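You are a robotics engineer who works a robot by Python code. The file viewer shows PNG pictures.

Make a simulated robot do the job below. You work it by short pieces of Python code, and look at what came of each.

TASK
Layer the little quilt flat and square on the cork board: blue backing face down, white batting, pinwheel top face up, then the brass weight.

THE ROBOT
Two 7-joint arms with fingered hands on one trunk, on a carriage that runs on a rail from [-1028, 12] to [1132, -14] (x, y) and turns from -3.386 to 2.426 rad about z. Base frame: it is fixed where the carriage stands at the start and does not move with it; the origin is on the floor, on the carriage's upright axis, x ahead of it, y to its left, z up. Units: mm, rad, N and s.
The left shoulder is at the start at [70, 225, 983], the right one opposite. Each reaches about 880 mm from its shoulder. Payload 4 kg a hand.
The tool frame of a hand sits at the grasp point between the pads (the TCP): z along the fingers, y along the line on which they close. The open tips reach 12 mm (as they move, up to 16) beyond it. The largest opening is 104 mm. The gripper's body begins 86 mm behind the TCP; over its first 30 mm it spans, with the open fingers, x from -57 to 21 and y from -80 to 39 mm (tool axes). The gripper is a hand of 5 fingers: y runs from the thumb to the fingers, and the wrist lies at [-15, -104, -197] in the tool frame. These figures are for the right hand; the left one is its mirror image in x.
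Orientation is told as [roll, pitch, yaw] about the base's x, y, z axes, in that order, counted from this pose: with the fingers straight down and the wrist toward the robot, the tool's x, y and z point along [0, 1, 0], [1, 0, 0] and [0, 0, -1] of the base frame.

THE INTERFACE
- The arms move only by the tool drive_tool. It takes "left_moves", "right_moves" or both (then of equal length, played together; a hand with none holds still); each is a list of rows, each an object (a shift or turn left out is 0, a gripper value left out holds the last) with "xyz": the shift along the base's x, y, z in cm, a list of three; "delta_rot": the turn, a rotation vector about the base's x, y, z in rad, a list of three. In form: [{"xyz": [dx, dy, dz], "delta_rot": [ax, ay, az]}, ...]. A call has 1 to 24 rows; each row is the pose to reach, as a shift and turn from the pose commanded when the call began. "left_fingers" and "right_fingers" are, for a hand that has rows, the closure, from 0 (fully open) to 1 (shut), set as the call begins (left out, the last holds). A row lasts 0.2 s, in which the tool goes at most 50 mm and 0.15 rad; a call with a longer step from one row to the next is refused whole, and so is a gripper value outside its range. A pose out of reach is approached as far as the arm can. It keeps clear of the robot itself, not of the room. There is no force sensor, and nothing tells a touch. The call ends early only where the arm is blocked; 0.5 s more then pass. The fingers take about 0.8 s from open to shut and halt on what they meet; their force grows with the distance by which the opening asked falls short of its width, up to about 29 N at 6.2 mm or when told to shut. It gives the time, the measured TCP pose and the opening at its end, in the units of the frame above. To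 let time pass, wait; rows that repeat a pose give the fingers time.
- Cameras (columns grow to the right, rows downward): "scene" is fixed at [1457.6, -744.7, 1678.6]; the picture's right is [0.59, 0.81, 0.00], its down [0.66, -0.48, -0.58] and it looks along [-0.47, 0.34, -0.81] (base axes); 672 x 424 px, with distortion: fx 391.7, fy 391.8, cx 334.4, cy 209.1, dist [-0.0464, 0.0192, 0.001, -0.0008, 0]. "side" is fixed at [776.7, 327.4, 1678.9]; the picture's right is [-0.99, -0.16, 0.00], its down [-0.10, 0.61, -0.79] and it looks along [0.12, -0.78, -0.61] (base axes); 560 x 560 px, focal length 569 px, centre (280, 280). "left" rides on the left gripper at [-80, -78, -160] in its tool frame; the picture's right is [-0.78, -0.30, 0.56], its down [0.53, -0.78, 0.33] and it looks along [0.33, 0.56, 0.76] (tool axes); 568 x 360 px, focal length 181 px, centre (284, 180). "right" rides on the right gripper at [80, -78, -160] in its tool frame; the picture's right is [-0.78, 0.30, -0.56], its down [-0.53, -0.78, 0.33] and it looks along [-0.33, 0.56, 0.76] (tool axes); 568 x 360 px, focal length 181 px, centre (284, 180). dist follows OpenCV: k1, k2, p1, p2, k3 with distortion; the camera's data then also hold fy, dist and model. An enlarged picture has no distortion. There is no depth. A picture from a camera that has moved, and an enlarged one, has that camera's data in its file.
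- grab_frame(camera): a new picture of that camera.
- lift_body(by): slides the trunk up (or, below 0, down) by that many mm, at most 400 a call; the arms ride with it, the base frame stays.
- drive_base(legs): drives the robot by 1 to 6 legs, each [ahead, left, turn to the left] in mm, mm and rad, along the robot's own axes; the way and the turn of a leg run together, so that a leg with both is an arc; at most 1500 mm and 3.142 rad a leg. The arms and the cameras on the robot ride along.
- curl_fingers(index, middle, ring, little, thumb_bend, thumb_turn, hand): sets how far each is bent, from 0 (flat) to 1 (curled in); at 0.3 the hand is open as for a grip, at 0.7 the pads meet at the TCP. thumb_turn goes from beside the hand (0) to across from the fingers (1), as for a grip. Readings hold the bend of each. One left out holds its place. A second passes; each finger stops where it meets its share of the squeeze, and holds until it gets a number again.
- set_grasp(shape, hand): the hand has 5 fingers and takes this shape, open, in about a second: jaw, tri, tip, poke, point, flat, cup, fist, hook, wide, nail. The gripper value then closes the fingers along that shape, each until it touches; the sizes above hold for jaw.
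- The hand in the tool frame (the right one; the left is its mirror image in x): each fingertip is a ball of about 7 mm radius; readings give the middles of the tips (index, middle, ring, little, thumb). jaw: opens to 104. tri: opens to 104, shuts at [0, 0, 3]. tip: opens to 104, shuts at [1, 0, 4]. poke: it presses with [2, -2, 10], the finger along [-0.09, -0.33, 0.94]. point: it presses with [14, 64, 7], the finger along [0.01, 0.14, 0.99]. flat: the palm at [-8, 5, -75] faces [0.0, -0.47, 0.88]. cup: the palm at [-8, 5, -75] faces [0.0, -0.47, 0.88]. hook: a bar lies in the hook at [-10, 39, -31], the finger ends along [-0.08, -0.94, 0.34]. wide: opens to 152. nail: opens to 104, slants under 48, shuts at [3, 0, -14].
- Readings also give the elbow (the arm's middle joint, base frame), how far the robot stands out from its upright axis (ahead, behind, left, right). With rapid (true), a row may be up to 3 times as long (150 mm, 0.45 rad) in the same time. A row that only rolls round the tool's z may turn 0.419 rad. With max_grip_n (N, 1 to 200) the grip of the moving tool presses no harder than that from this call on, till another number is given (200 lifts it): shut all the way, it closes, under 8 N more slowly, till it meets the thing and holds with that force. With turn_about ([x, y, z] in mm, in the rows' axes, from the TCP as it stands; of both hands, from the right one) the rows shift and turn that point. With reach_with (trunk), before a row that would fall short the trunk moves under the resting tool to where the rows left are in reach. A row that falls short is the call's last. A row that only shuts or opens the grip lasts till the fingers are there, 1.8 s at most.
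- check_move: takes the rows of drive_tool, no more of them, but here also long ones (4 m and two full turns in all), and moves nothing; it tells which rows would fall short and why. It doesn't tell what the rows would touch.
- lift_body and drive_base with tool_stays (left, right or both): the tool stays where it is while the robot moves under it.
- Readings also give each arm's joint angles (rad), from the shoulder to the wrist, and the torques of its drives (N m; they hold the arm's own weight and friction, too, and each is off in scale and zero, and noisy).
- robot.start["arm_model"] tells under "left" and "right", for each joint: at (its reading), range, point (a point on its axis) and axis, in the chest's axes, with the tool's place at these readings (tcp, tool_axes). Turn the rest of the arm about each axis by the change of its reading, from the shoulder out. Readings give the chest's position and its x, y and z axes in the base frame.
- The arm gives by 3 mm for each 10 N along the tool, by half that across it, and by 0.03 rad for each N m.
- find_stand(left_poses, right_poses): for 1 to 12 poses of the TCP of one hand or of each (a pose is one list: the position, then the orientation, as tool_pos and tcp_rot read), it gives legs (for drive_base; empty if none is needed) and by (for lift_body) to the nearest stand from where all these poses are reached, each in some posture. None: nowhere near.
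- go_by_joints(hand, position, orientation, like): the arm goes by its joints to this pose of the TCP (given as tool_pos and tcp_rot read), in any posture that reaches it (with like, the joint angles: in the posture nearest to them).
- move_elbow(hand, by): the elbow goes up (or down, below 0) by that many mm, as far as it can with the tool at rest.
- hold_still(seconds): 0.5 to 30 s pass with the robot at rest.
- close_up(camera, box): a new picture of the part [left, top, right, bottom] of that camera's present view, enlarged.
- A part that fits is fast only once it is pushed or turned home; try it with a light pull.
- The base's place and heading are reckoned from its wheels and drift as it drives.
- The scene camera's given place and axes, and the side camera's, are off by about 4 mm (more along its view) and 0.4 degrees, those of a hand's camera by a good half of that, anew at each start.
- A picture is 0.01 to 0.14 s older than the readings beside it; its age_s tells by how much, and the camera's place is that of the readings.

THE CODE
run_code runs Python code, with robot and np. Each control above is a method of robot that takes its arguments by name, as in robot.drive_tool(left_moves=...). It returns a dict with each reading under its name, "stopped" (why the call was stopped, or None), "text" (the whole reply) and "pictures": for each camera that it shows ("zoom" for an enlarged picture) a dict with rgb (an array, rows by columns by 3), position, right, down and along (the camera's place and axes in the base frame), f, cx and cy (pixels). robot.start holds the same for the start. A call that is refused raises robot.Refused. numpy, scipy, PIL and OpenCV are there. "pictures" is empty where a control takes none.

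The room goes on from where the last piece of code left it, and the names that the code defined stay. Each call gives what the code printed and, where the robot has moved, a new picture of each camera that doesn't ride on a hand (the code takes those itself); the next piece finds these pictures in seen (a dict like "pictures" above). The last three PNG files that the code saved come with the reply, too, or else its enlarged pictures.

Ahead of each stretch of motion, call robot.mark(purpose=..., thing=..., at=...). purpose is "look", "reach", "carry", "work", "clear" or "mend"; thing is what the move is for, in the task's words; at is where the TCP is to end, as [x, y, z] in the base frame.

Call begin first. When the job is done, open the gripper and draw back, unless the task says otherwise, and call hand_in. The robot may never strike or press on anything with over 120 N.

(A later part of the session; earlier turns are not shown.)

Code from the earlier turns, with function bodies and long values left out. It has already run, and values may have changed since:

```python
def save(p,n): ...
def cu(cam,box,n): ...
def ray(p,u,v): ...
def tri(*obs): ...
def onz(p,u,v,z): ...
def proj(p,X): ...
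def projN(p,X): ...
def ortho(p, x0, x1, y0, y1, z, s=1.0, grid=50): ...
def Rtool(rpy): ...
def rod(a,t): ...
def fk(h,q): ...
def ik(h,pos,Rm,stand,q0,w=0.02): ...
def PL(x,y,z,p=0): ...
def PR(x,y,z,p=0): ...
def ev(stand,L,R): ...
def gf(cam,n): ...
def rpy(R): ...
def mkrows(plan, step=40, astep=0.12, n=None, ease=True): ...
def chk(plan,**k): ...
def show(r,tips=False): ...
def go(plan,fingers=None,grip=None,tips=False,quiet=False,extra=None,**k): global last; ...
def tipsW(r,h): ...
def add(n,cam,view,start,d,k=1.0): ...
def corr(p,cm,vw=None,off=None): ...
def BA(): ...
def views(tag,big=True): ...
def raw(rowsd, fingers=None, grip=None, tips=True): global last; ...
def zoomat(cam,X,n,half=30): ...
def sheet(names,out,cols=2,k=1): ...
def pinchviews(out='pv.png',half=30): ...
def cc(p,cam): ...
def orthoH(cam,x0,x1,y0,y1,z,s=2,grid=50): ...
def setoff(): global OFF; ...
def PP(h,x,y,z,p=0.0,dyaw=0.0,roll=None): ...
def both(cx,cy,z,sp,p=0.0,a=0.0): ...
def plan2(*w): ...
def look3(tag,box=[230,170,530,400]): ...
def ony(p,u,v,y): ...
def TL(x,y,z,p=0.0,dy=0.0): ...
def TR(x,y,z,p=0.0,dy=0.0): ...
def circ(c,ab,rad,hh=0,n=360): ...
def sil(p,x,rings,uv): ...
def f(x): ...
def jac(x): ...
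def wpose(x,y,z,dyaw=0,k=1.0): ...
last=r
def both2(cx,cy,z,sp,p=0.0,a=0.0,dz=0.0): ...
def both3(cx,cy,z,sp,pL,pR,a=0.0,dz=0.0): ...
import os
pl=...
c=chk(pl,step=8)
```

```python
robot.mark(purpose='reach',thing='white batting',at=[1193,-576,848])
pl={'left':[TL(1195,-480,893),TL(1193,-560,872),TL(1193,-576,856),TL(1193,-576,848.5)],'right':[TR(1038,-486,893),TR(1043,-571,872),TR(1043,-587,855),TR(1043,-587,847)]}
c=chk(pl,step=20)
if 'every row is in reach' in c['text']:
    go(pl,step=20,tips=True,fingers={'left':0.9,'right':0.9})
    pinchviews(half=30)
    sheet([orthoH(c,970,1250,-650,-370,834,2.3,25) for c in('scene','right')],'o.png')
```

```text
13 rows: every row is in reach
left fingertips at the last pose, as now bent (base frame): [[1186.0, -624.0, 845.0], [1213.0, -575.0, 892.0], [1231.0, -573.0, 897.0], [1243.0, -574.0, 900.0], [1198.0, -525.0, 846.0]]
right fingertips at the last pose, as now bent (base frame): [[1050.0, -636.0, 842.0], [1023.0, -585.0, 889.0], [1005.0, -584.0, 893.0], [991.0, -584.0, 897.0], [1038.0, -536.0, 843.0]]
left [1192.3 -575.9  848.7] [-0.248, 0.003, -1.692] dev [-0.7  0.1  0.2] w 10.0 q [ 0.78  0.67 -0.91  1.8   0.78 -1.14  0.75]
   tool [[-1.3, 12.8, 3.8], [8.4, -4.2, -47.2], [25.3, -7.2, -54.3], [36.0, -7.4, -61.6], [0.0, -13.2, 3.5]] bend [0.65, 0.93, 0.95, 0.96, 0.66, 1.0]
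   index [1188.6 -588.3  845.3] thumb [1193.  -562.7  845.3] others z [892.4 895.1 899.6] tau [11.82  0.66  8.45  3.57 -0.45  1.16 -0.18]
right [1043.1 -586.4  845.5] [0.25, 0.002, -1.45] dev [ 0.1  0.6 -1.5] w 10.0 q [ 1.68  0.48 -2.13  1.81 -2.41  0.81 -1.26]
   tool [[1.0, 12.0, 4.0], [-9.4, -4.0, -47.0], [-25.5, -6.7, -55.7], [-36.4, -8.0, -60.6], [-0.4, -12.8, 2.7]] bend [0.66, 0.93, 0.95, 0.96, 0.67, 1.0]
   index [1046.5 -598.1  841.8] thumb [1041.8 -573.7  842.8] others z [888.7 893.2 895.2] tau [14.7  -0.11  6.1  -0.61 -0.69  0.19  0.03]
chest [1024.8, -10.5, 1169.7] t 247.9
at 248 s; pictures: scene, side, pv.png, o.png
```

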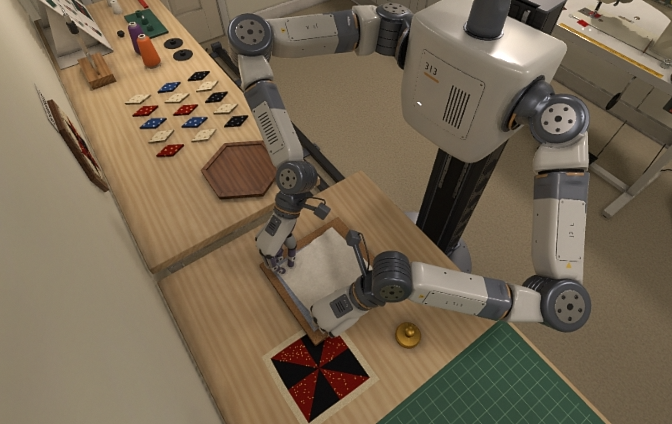

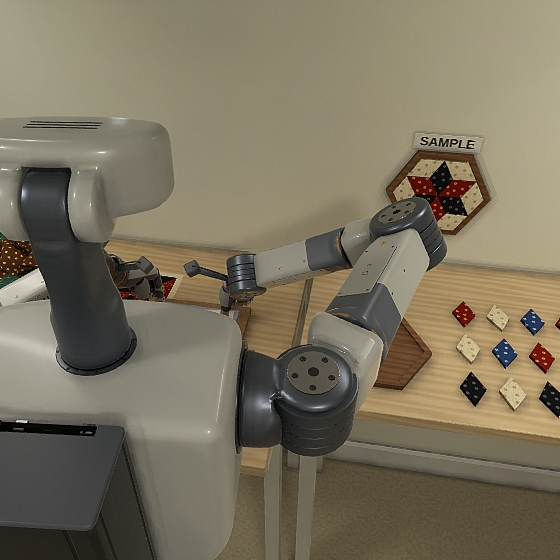

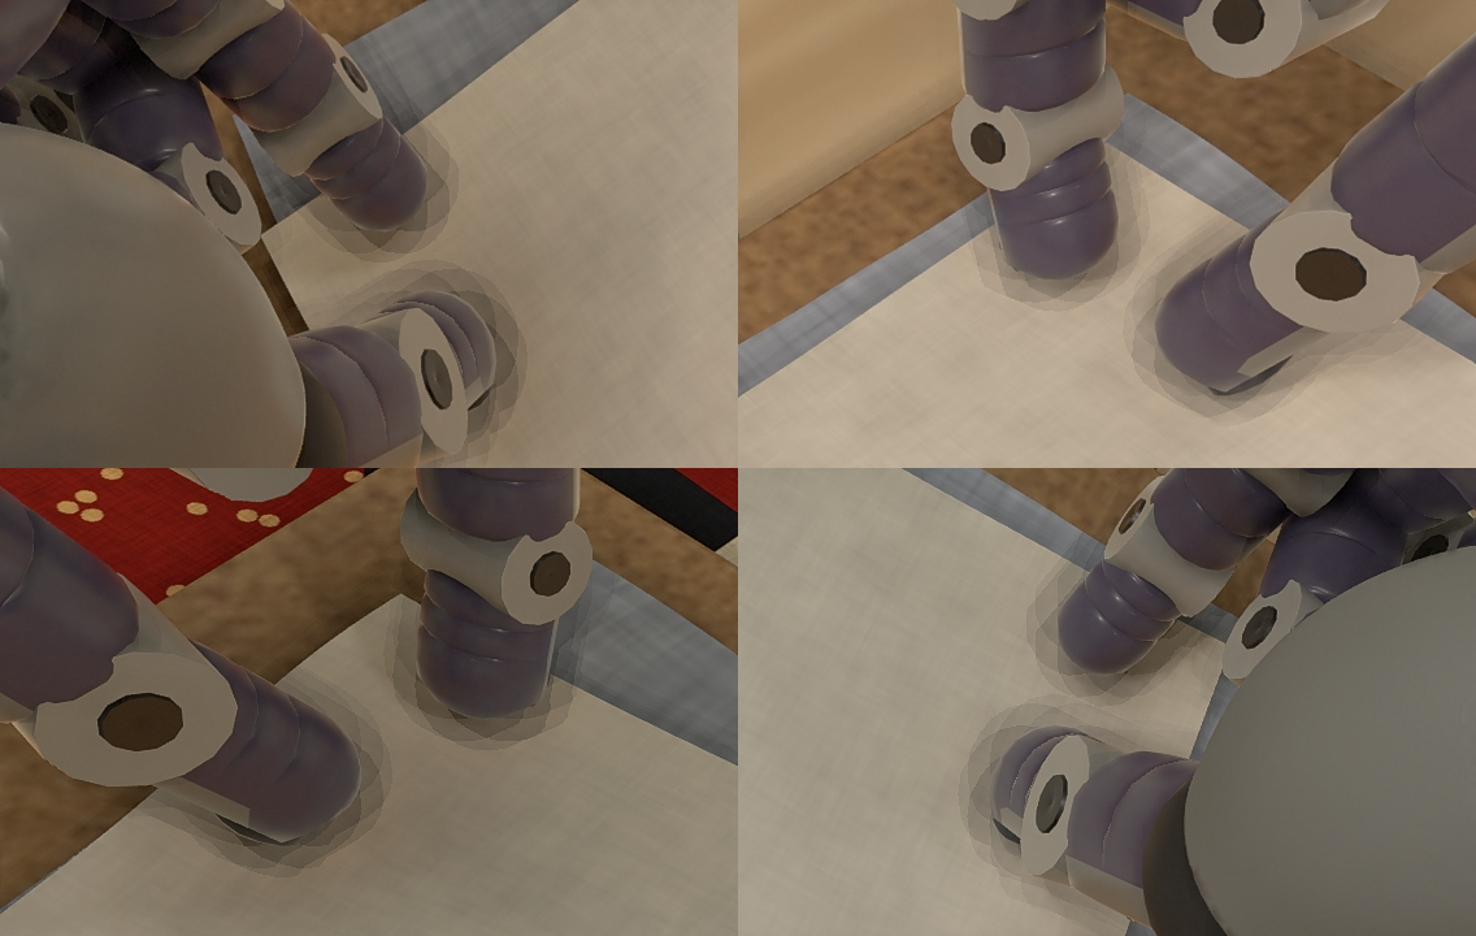

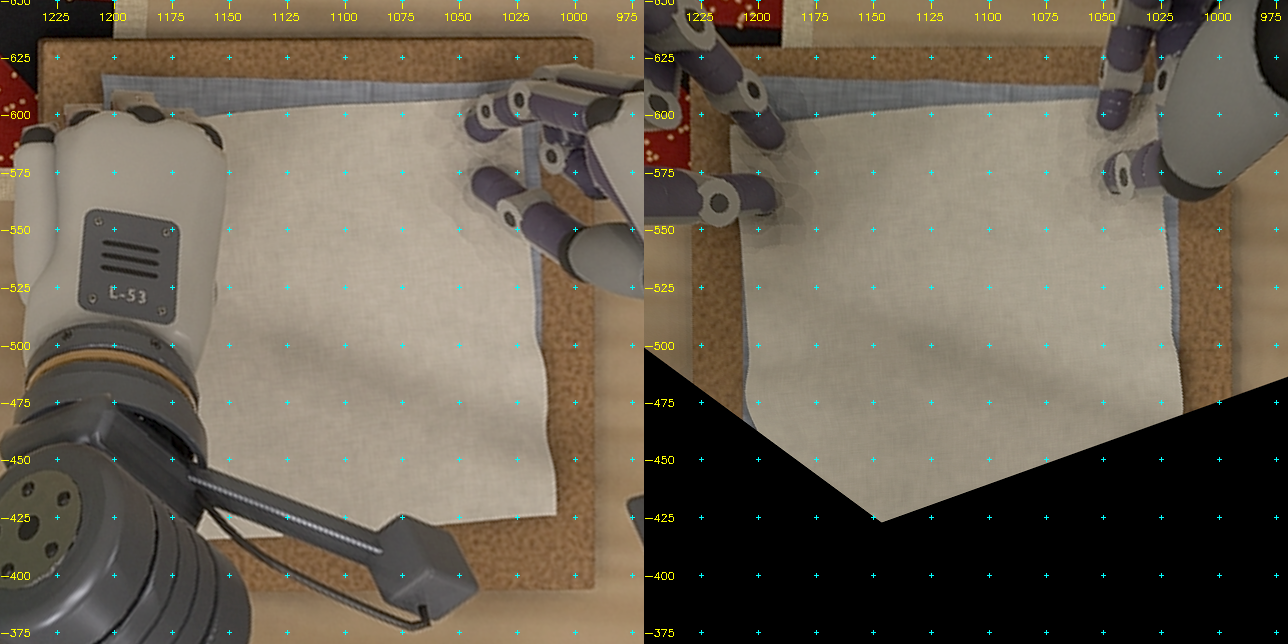

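```python
robot.mark(purpose='work',thing='white batting',at=[1189,-590,846])
raw({'left':[TL(1193,-576,846),TL(1193,-576,845.7),TL(1192,-579.5,845.7),TL(1191,-583,845.7)],'right':[TR(1043,-587,845.5),TR(1043,-587,845.3),TR(1041.8,-587.8,845.3),TR(1040.5,-588.5,845.3)]})
pinchviews(half=30)
sheet([orthoH(c,970,1250,-650,-370,834,2.3,25) for c in('scene','right')],'o.png')
```

```text
left [1189.9 -582.8  846.4] [-0.248, 0.003, -1.691] dev [-1.1  0.2  0.7] w 9.9 q [ 0.79  0.65 -0.91  1.77  0.78 -1.13  0.74]
   tool [[-0.6, 11.8, 4.7], [8.4, -4.2, -47.2], [25.3, -7.2, -54.3], [36.0, -7.4, -61.6], [0.0, -13.2, 3.5]] bend [0.65, 0.93, 0.95, 0.96, 0.66, 1.0]
   index [1186.8 -594.3  842. ] thumb [1190.6 -569.6  843. ] others z [890.1 892.8 897.3] tau [12.37 -0.15  8.46  3.53 -0.37  1.13 -0.19]
right [1040.2 -586.8  845. ] [0.25, 0.0, -1.45] dev [-0.3  1.7 -0.3] w 10.9 q [ 1.68  0.48 -2.13  1.81 -2.41  0.8  -1.26]
   tool [[1.1, 10.7, 4.1], [-9.4, -4.0, -47.0], [-25.5, -6.7, -55.7], [-36.4, -8.0, -60.6], [0.0, -12.4, 2.2]] bend [0.66, 0.93, 0.95, 0.96, 0.65, 1.0]
   index [1043.6 -597.2  841.3] thumb [1039.2 -574.4  842.9] others z [888.2 892.7 894.7] tau [14.12  0.28  4.92 -1.   -0.57  0.35 -0.05]
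chest [1024.8, -10.4, 1169.6] t 249.1
at 249 s; pictures: scene, side, pv.png, o.png
```

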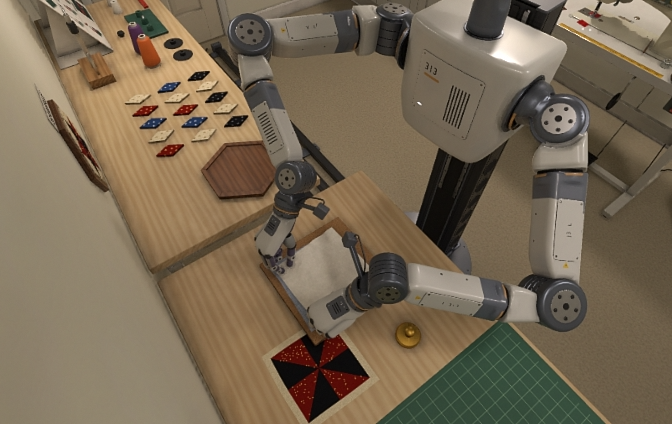

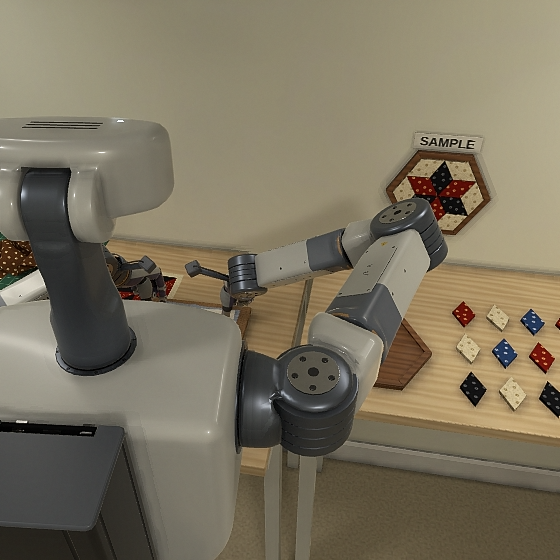

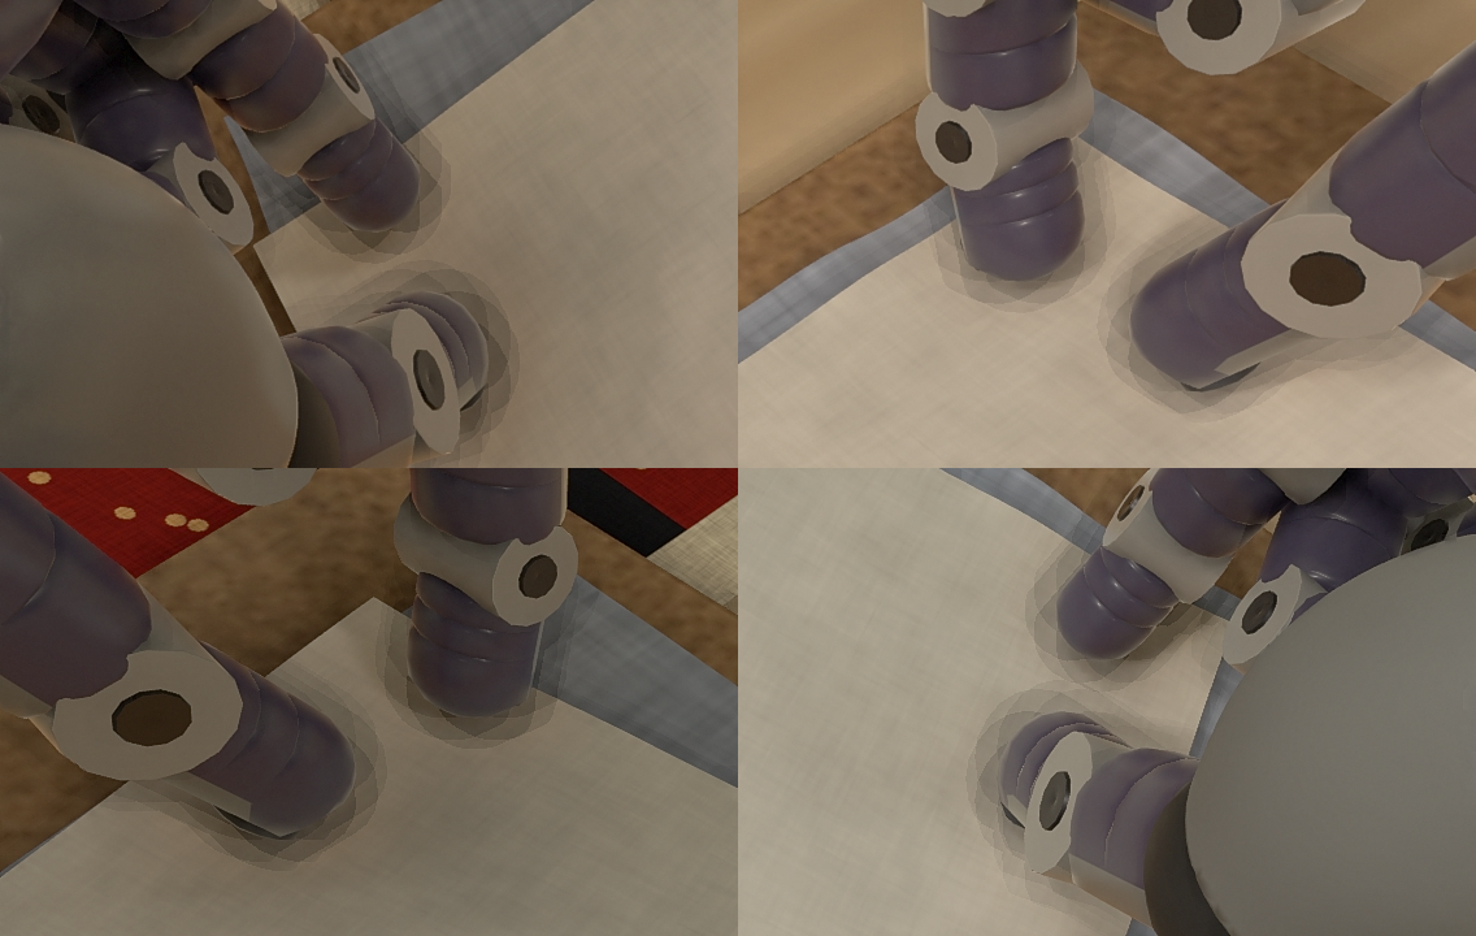

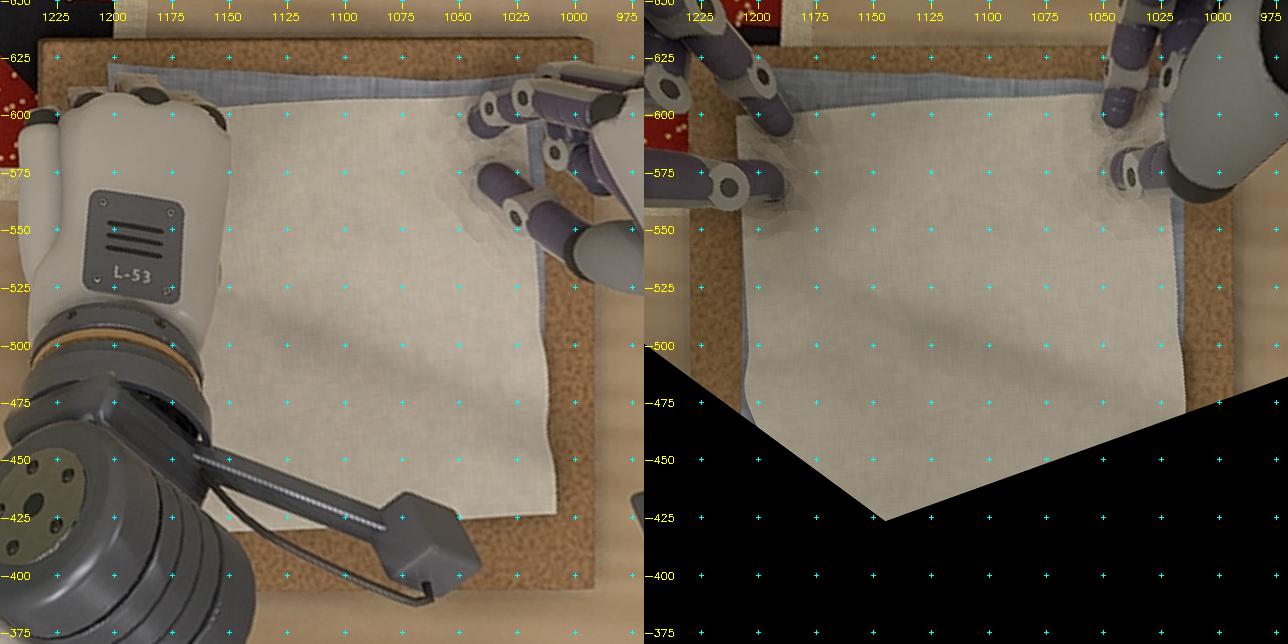

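```python
pl={'right':[TR(1040.5,-586,866),TR(1055,-480,885),TR(1120,-420,885),TR(1200,-418,872),TR(1206,-420,862)]}
c=chk(pl,step=25)
sheet([orthoH(c,1110,1250,-560,-400,834,4,10) for c in('left','right')],'o.png')
gf('left','a1');gf('right','a2');sheet(['a1','a2'],'pv.png',k=1.3)
for n in('a1','a2'): os.remove(n+'.png')
```

```text
16 rows: every row is in reach
right fingertips at the last pose, as now bent (base frame): [[1210.0, -431.0, 857.0], [1186.0, -418.0, 904.0], [1168.0, -417.0, 908.0], [1156.0, -417.0, 911.0], [1205.0, -406.0, 859.0]]
at 249 s; pictures: scene, side, o.png, pv.png
```

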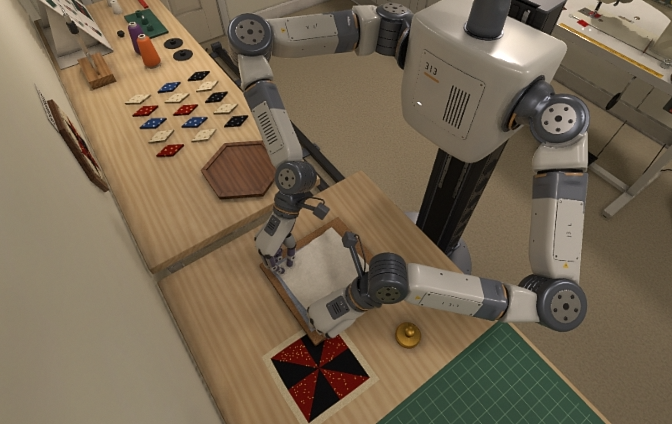

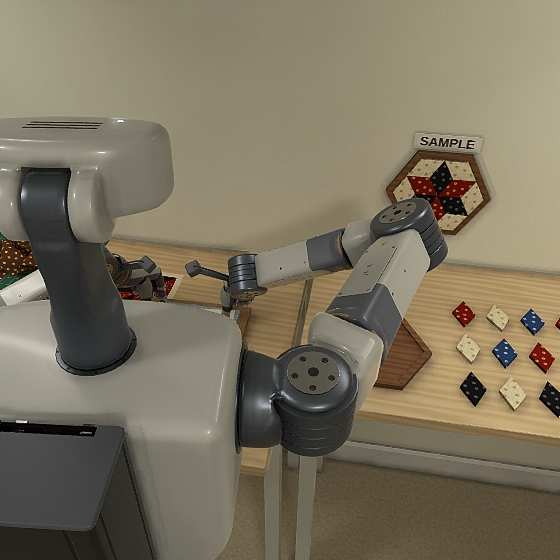

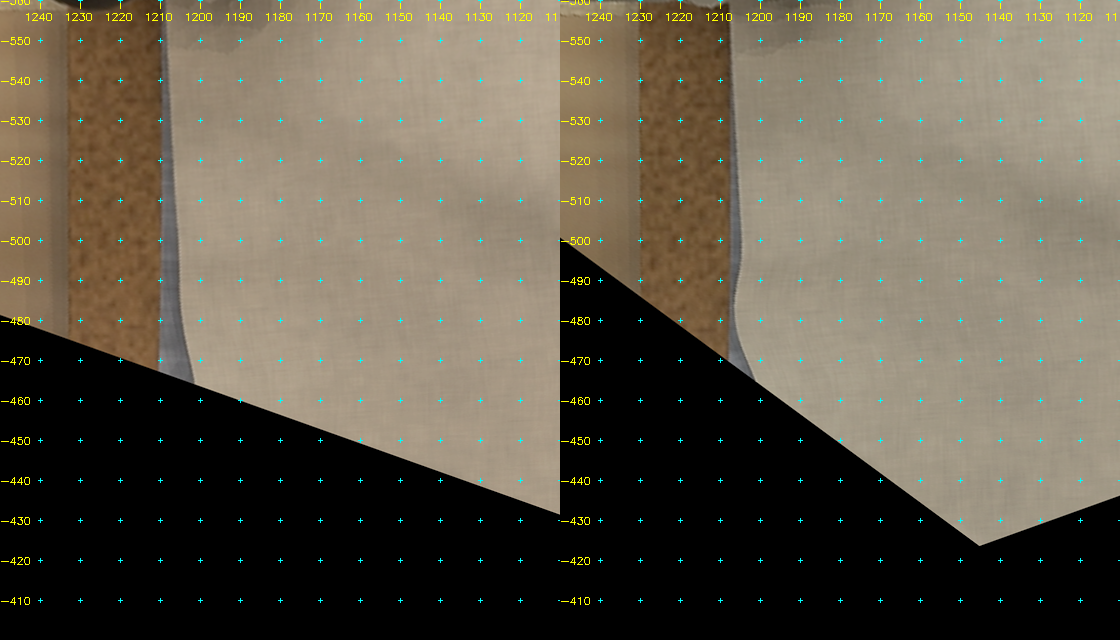

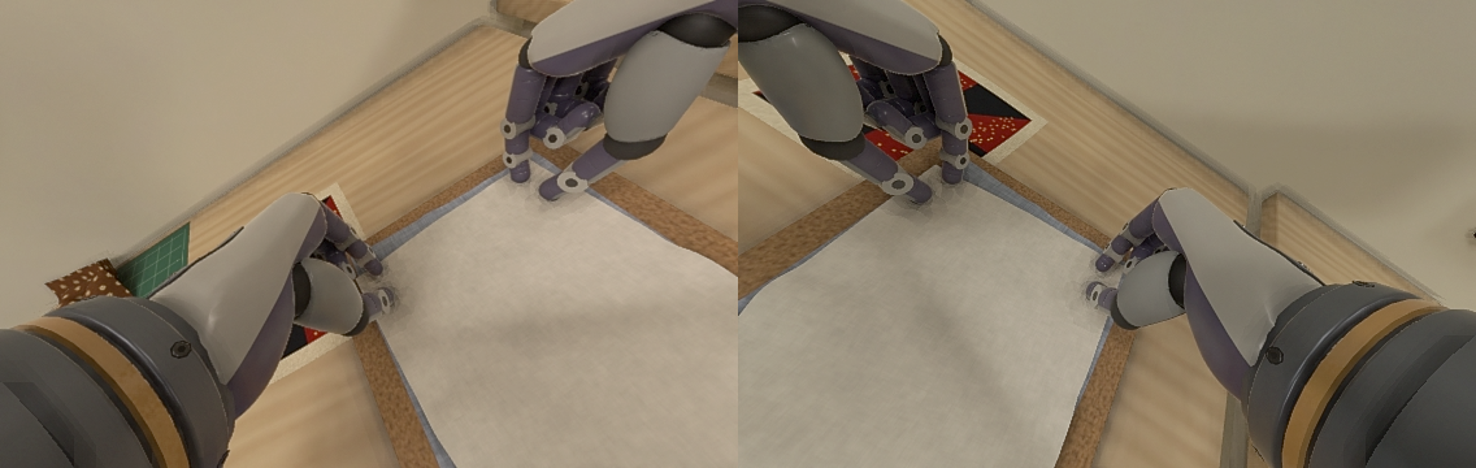

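```python
robot.mark(purpose='mend',thing='blue backing',at=[1203,-426,856])
pl={'right':[TR(1040.5,-586,866),TR(1055,-480,885),TR(1120,-422,885),TR(1195,-424,870),TR(1203,-426,857)]}
go(pl,step=25,tips=True)
sheet([orthoH('right',1150,1250,-480,-380,834,6,10),orthoH('scene',1150,1250,-480,-380,834,6,10)],'o.png')
zoomat('right',[1205,-430,835],'a1',30);gf('right','a2');sheet(['a1','a2'],'pv.png',k=1.3)
for n in('a1','a2'): os.remove(n+'.png')
```

```text
left [1189.9 -582.9  846.4] [-0.248, 0.003, -1.691] dev [-1.1  0.1  0.7] w 10.0 q [ 0.79  0.65 -0.91  1.78  0.78 -1.14  0.74]
   tool [[-0.6, 11.8, 4.7], [8.4, -4.2, -47.2], [25.3, -7.2, -54.3], [36.0, -7.4, -61.6], [0.0, -13.2, 3.5]] bend [0.65, 0.93, 0.95, 0.96, 0.66, 1.0]
   index [1186.8 -594.4  842. ] thumb [1190.6 -569.7  843. ] others z [890.1 892.8 897.3] tau [11.84  0.28  8.45  3.39 -0.31  1.19 -0.24]
right [1203.5 -426.3  855.6] [0.249, 0.002, -1.453] dev [ 0.5 -0.3 -1.4] w 10.3 q [ 1.59  0.02 -1.98  1.92 -2.41  1.28 -0.9 ]
   tool [[1.4, 11.9, 4.3], [-9.4, -4.0, -47.0], [-25.5, -6.7, -55.7], [-37.1, -8.5, -62.2], [0.0, -12.5, 3.2]] bend [0.65, 0.93, 0.95, 0.96, 0.66, 1.0]
   index [1207.3 -437.8  851.8] thumb [1202.8 -413.8  852.5] others z [898.8 903.3 906.8] tau [12.5  -0.25  5.93  0.01 -0.85  0.35  0.04]
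chest [1024.7, -11.7, 1166.4] t 253.0
at 253 s; pictures: scene, side, o.png, pv.png
```

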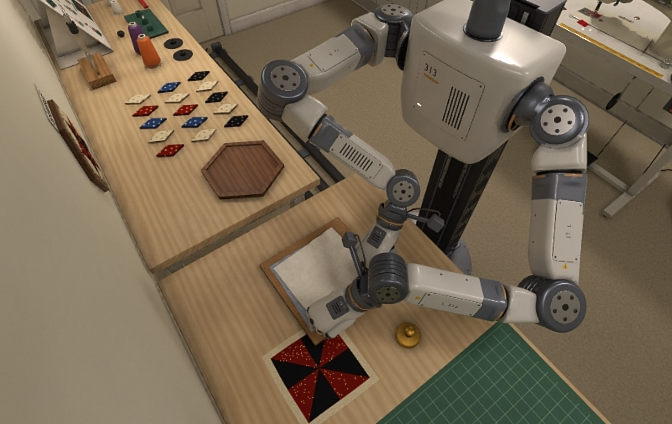

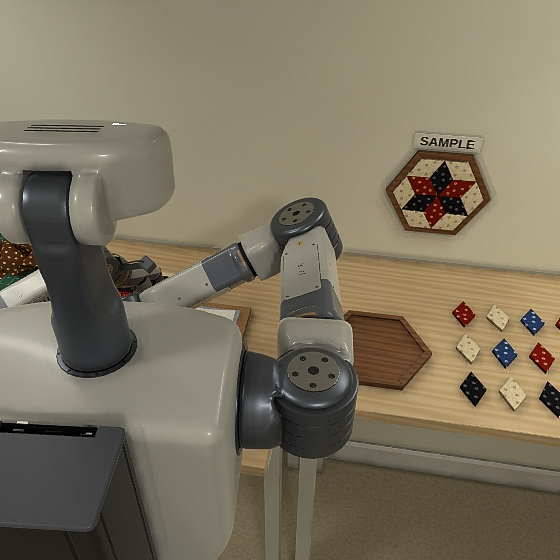

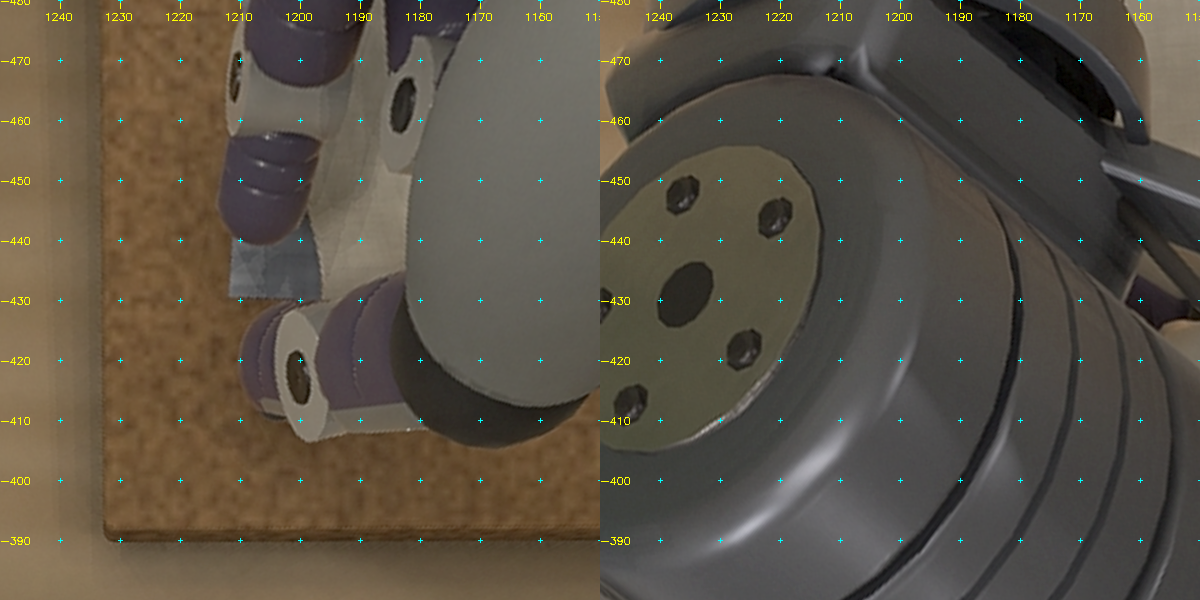

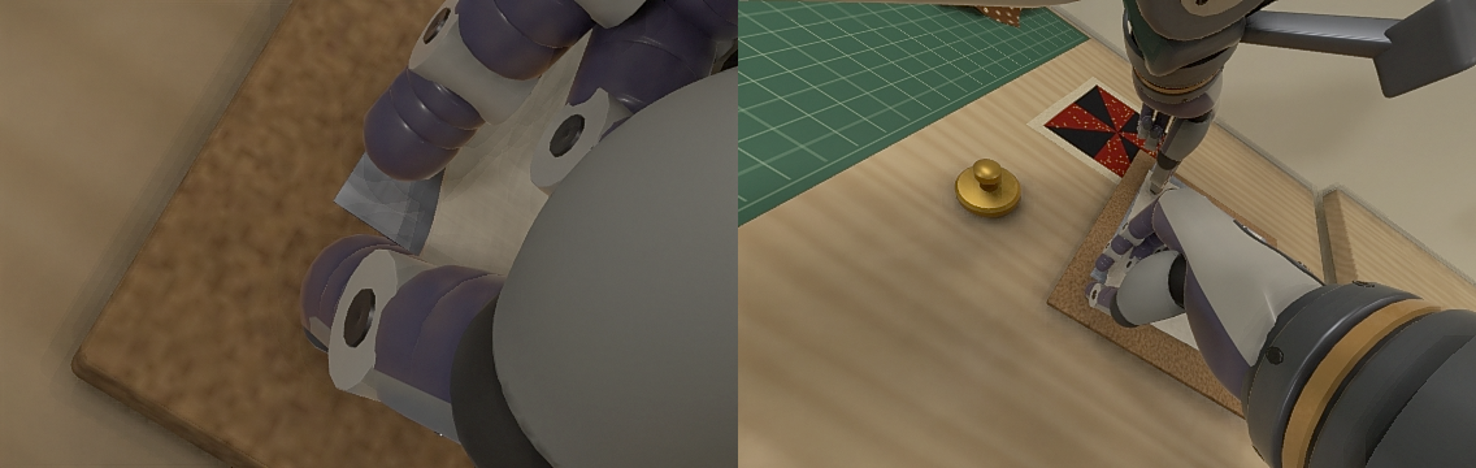

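```python
robot.mark(purpose='work',thing='white batting',at=[1189.5,-589,846])
def RR(x,y,z,k=1): return TR(x,y,z,0.03*k,-0.2*k)
L0=TL(1191,-583,845.7)
rows={'left':[L0]*5+[TL(1190.5,-585,846),TL(1190,-587,846),TL(1189.5,-589,846)],
      'right':[RR(1204.5,-425.6,853,.5),RR(1205.5,-425.4,848),RR(1205.5,-425.4,844),RR(1205.5,-425.4,841.8),RR(1205.5,-425.4,841.8),RR(1205.5,-424.7,841.8),RR(1205.5,-424,841.8),RR(1205.5,-423.4,841.8)]}
raw(rows)
sheet([orthoH('right',1150,1250,-480,-380,834,6,10),orthoH('left',1130,1230,-640,-540,835,6,10),orthoH('scene',970,1250,-650,-370,834,2.14,25),orthoH('left',970,1250,-650,-370,834,2.14,25)],'o.png')
```

```text
left [1188.6 -589.4  847.7] [-0.248, 0.001, -1.691] dev [-0.9 -0.4  1.7] w 10.1 q [ 0.8   0.64 -0.91  1.75  0.78 -1.13  0.73]
   tool [[-0.6, 11.8, 4.7], [8.4, -4.2, -47.2], [25.3, -7.2, -54.3], [36.0, -7.4, -61.6], [0.2, -14.4, 3.3]] bend [0.65, 0.93, 0.95, 0.96, 0.66, 1.0]
   index [1185.5 -600.9  843.3] thumb [1189.7 -575.   844.5] others z [891.4 894.1 898.6] tau [11.68  0.13  7.79  3.38 -0.23  1.12 -0.24]
right [1204.3 -423.2  843.4] [0.252, 0.022, -1.652] dev [-1.2  0.2  1.6] w 11.4 q [ 1.5  -0.03 -1.93  1.86 -2.4   1.45 -0.79]
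   tool [[1.2, 10.9, 3.4], [-9.4, -4.0, -47.0], [-25.5, -6.7, -55.7], [-37.1, -8.5, -62.2], [0.0, -12.5, 3.2]] bend [0.67, 0.93, 0.95, 0.96, 0.66, 1.0]
   index [1205.4 -434.2  840.2] thumb [1206.1 -410.7  840.6] others z [886.6 891.1 894.6] tau [ 9.94 -1.22  4.18  0.1  -0.16  0.11 -0.04]
chest [1023.9, -12.2, 1168.9] t 255.1
at 256 s; pictures: scene, side, o.png
```

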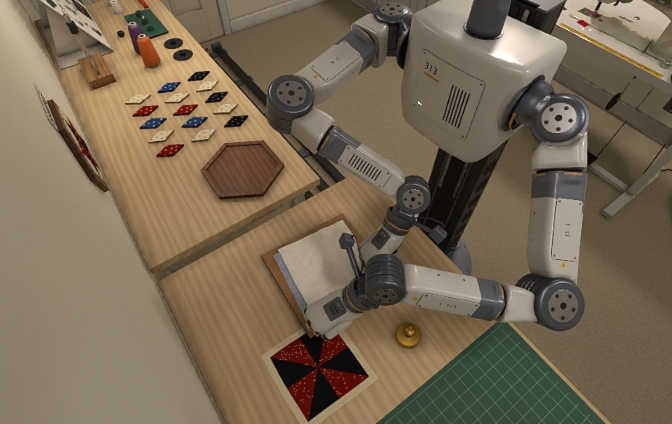

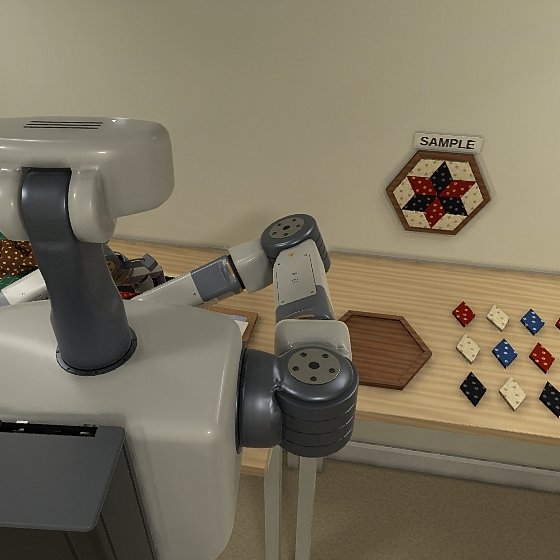

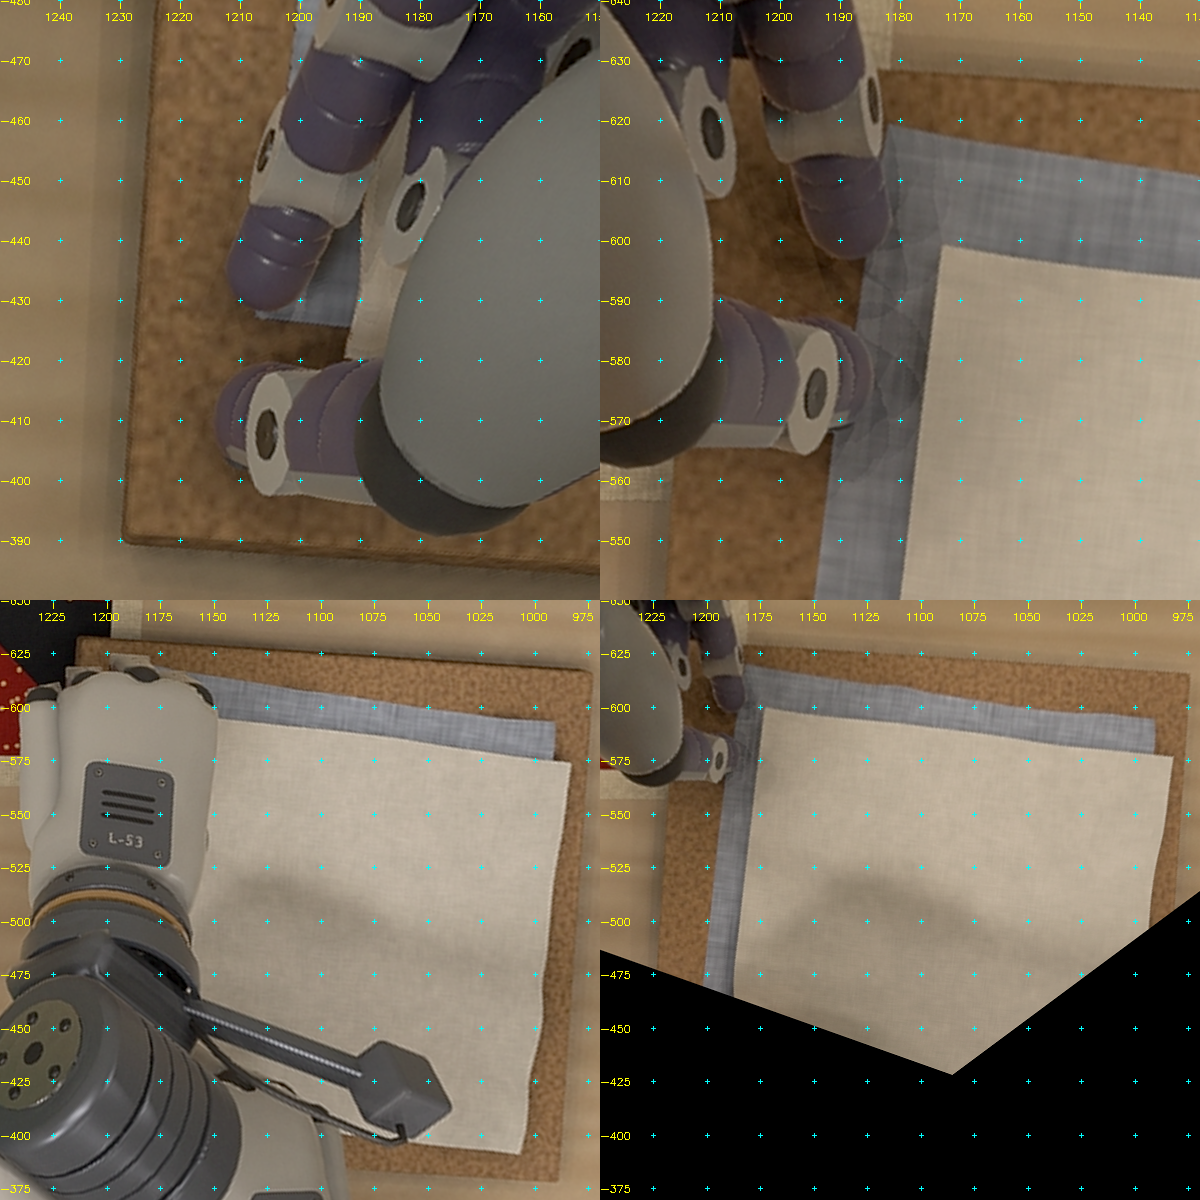

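```python
print(last['text'][:300])
robot.mark(purpose='mend',thing='white batting',at=[1205,-575,900])
pl={'left':[TL(1189.5,-589,860),TL(1200,-570,890),TL(1225,-520,915)],'right':[RR(1205.5,-423.4,858),TR(1160,-420,890),TR(1050,-430,915)]}
c=chk(pl,step=20)
if 'every row is in reach' in c['text']:
    go(pl,step=20,tips=True)
    sheet([orthoH(c,950,1260,-660,-350,833,2.1,25) for c in('scene','right','left')],'o.png')
    gf('left','a1');gf('right','a2');sheet(['a1','a2'],'pv.png',k=1.3)
    for n in('a1','a2'): os.remove(n+'.png')
```

```text
clock: 255.1
left_tool_pos: [1188.6, -589.4, 847.7]
left_tcp_rot: [-0.248, 0.001, -1.691]
left_gripper_width: 10.1
left_shape: tip
left_bend: [0.65, 0.93, 0.95, 0.96, 0.66, 1.0]
left_fingertips: [[-0.6, 11.8, 4.7], [8.4, -4.2, -47.2], [25.3, -7.2, -54.3], [36.0, -7.4, -61.6], [0.2, -14.4, 3.3]]
left
12 rows: every row is in reach
left fingertips at the last pose, as now bent (base frame): [[1221.0, -531.0, 912.0], [1245.0, -518.0, 959.0], [1263.0, -517.0, 963.0], [1275.0, -518.0, 967.0], [1226.0, -506.0, 913.0]]
right fingertips at the last pose, as now bent (base frame): [[1054.0, -440.0, 910.0], [1030.0, -428.0, 957.0], [1012.0, -427.0, 961.0], [999.0, -428.0, 965.0], [1050.0, -416.0, 911.0]]
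left [1224.3 -519.   917.5] [-0.248, 0.001, -1.691] dev [-0.7  1.   2.5] w 10.0 q [ 0.8   0.86 -0.82  2.06  0.91 -1.25  0.83]
   tool [[-0.6, 11.8, 4.7], [8.4, -4.2, -47.2], [25.3, -7.2, -54.3], [36.0, -7.4, -61.6], [0.2, -14.4, 3.3]] bend [0.65, 0.93, 0.95, 0.96, 0.66, 1.0]
   index [1221.2 -530.5  913.1] thumb [1225.4 -504.6  914.3] others z [961.2 963.9 968.4] tau [10.67  1.07  8.36  2.13 -0.31  1.06 -0.27]
right [1050.8 -429.3  913.7] [0.253, -0.003, -1.456] dev [ 0.8  0.7 -1.3] w 11.7 q [ 1.72  0.53 -1.97  2.35 -2.44  1.28 -1.02]
   tool [[0.6, 12.2, 4.5], [-9.4, -4.0, -47.0], [-25.5, -6.7, -55.7], [-37.1, -8.5, -62.2], [0.0, -12.5, 3.2]] bend [0.66, 0.93, 0.95, 0.96, 0.65, 1.0]
   index [1053.9 -441.2  909.5] thumb [1050.2 -416.8  910.6] others z [956.8 961.2 964.6] tau [12.03 -1.    5.33  0.08 -0.69  0.33  0.02]
chest [1024.4, -12.3, 1169.3] t 258.5
at 259 s; pictures: scene, side, o.png, pv.png
```

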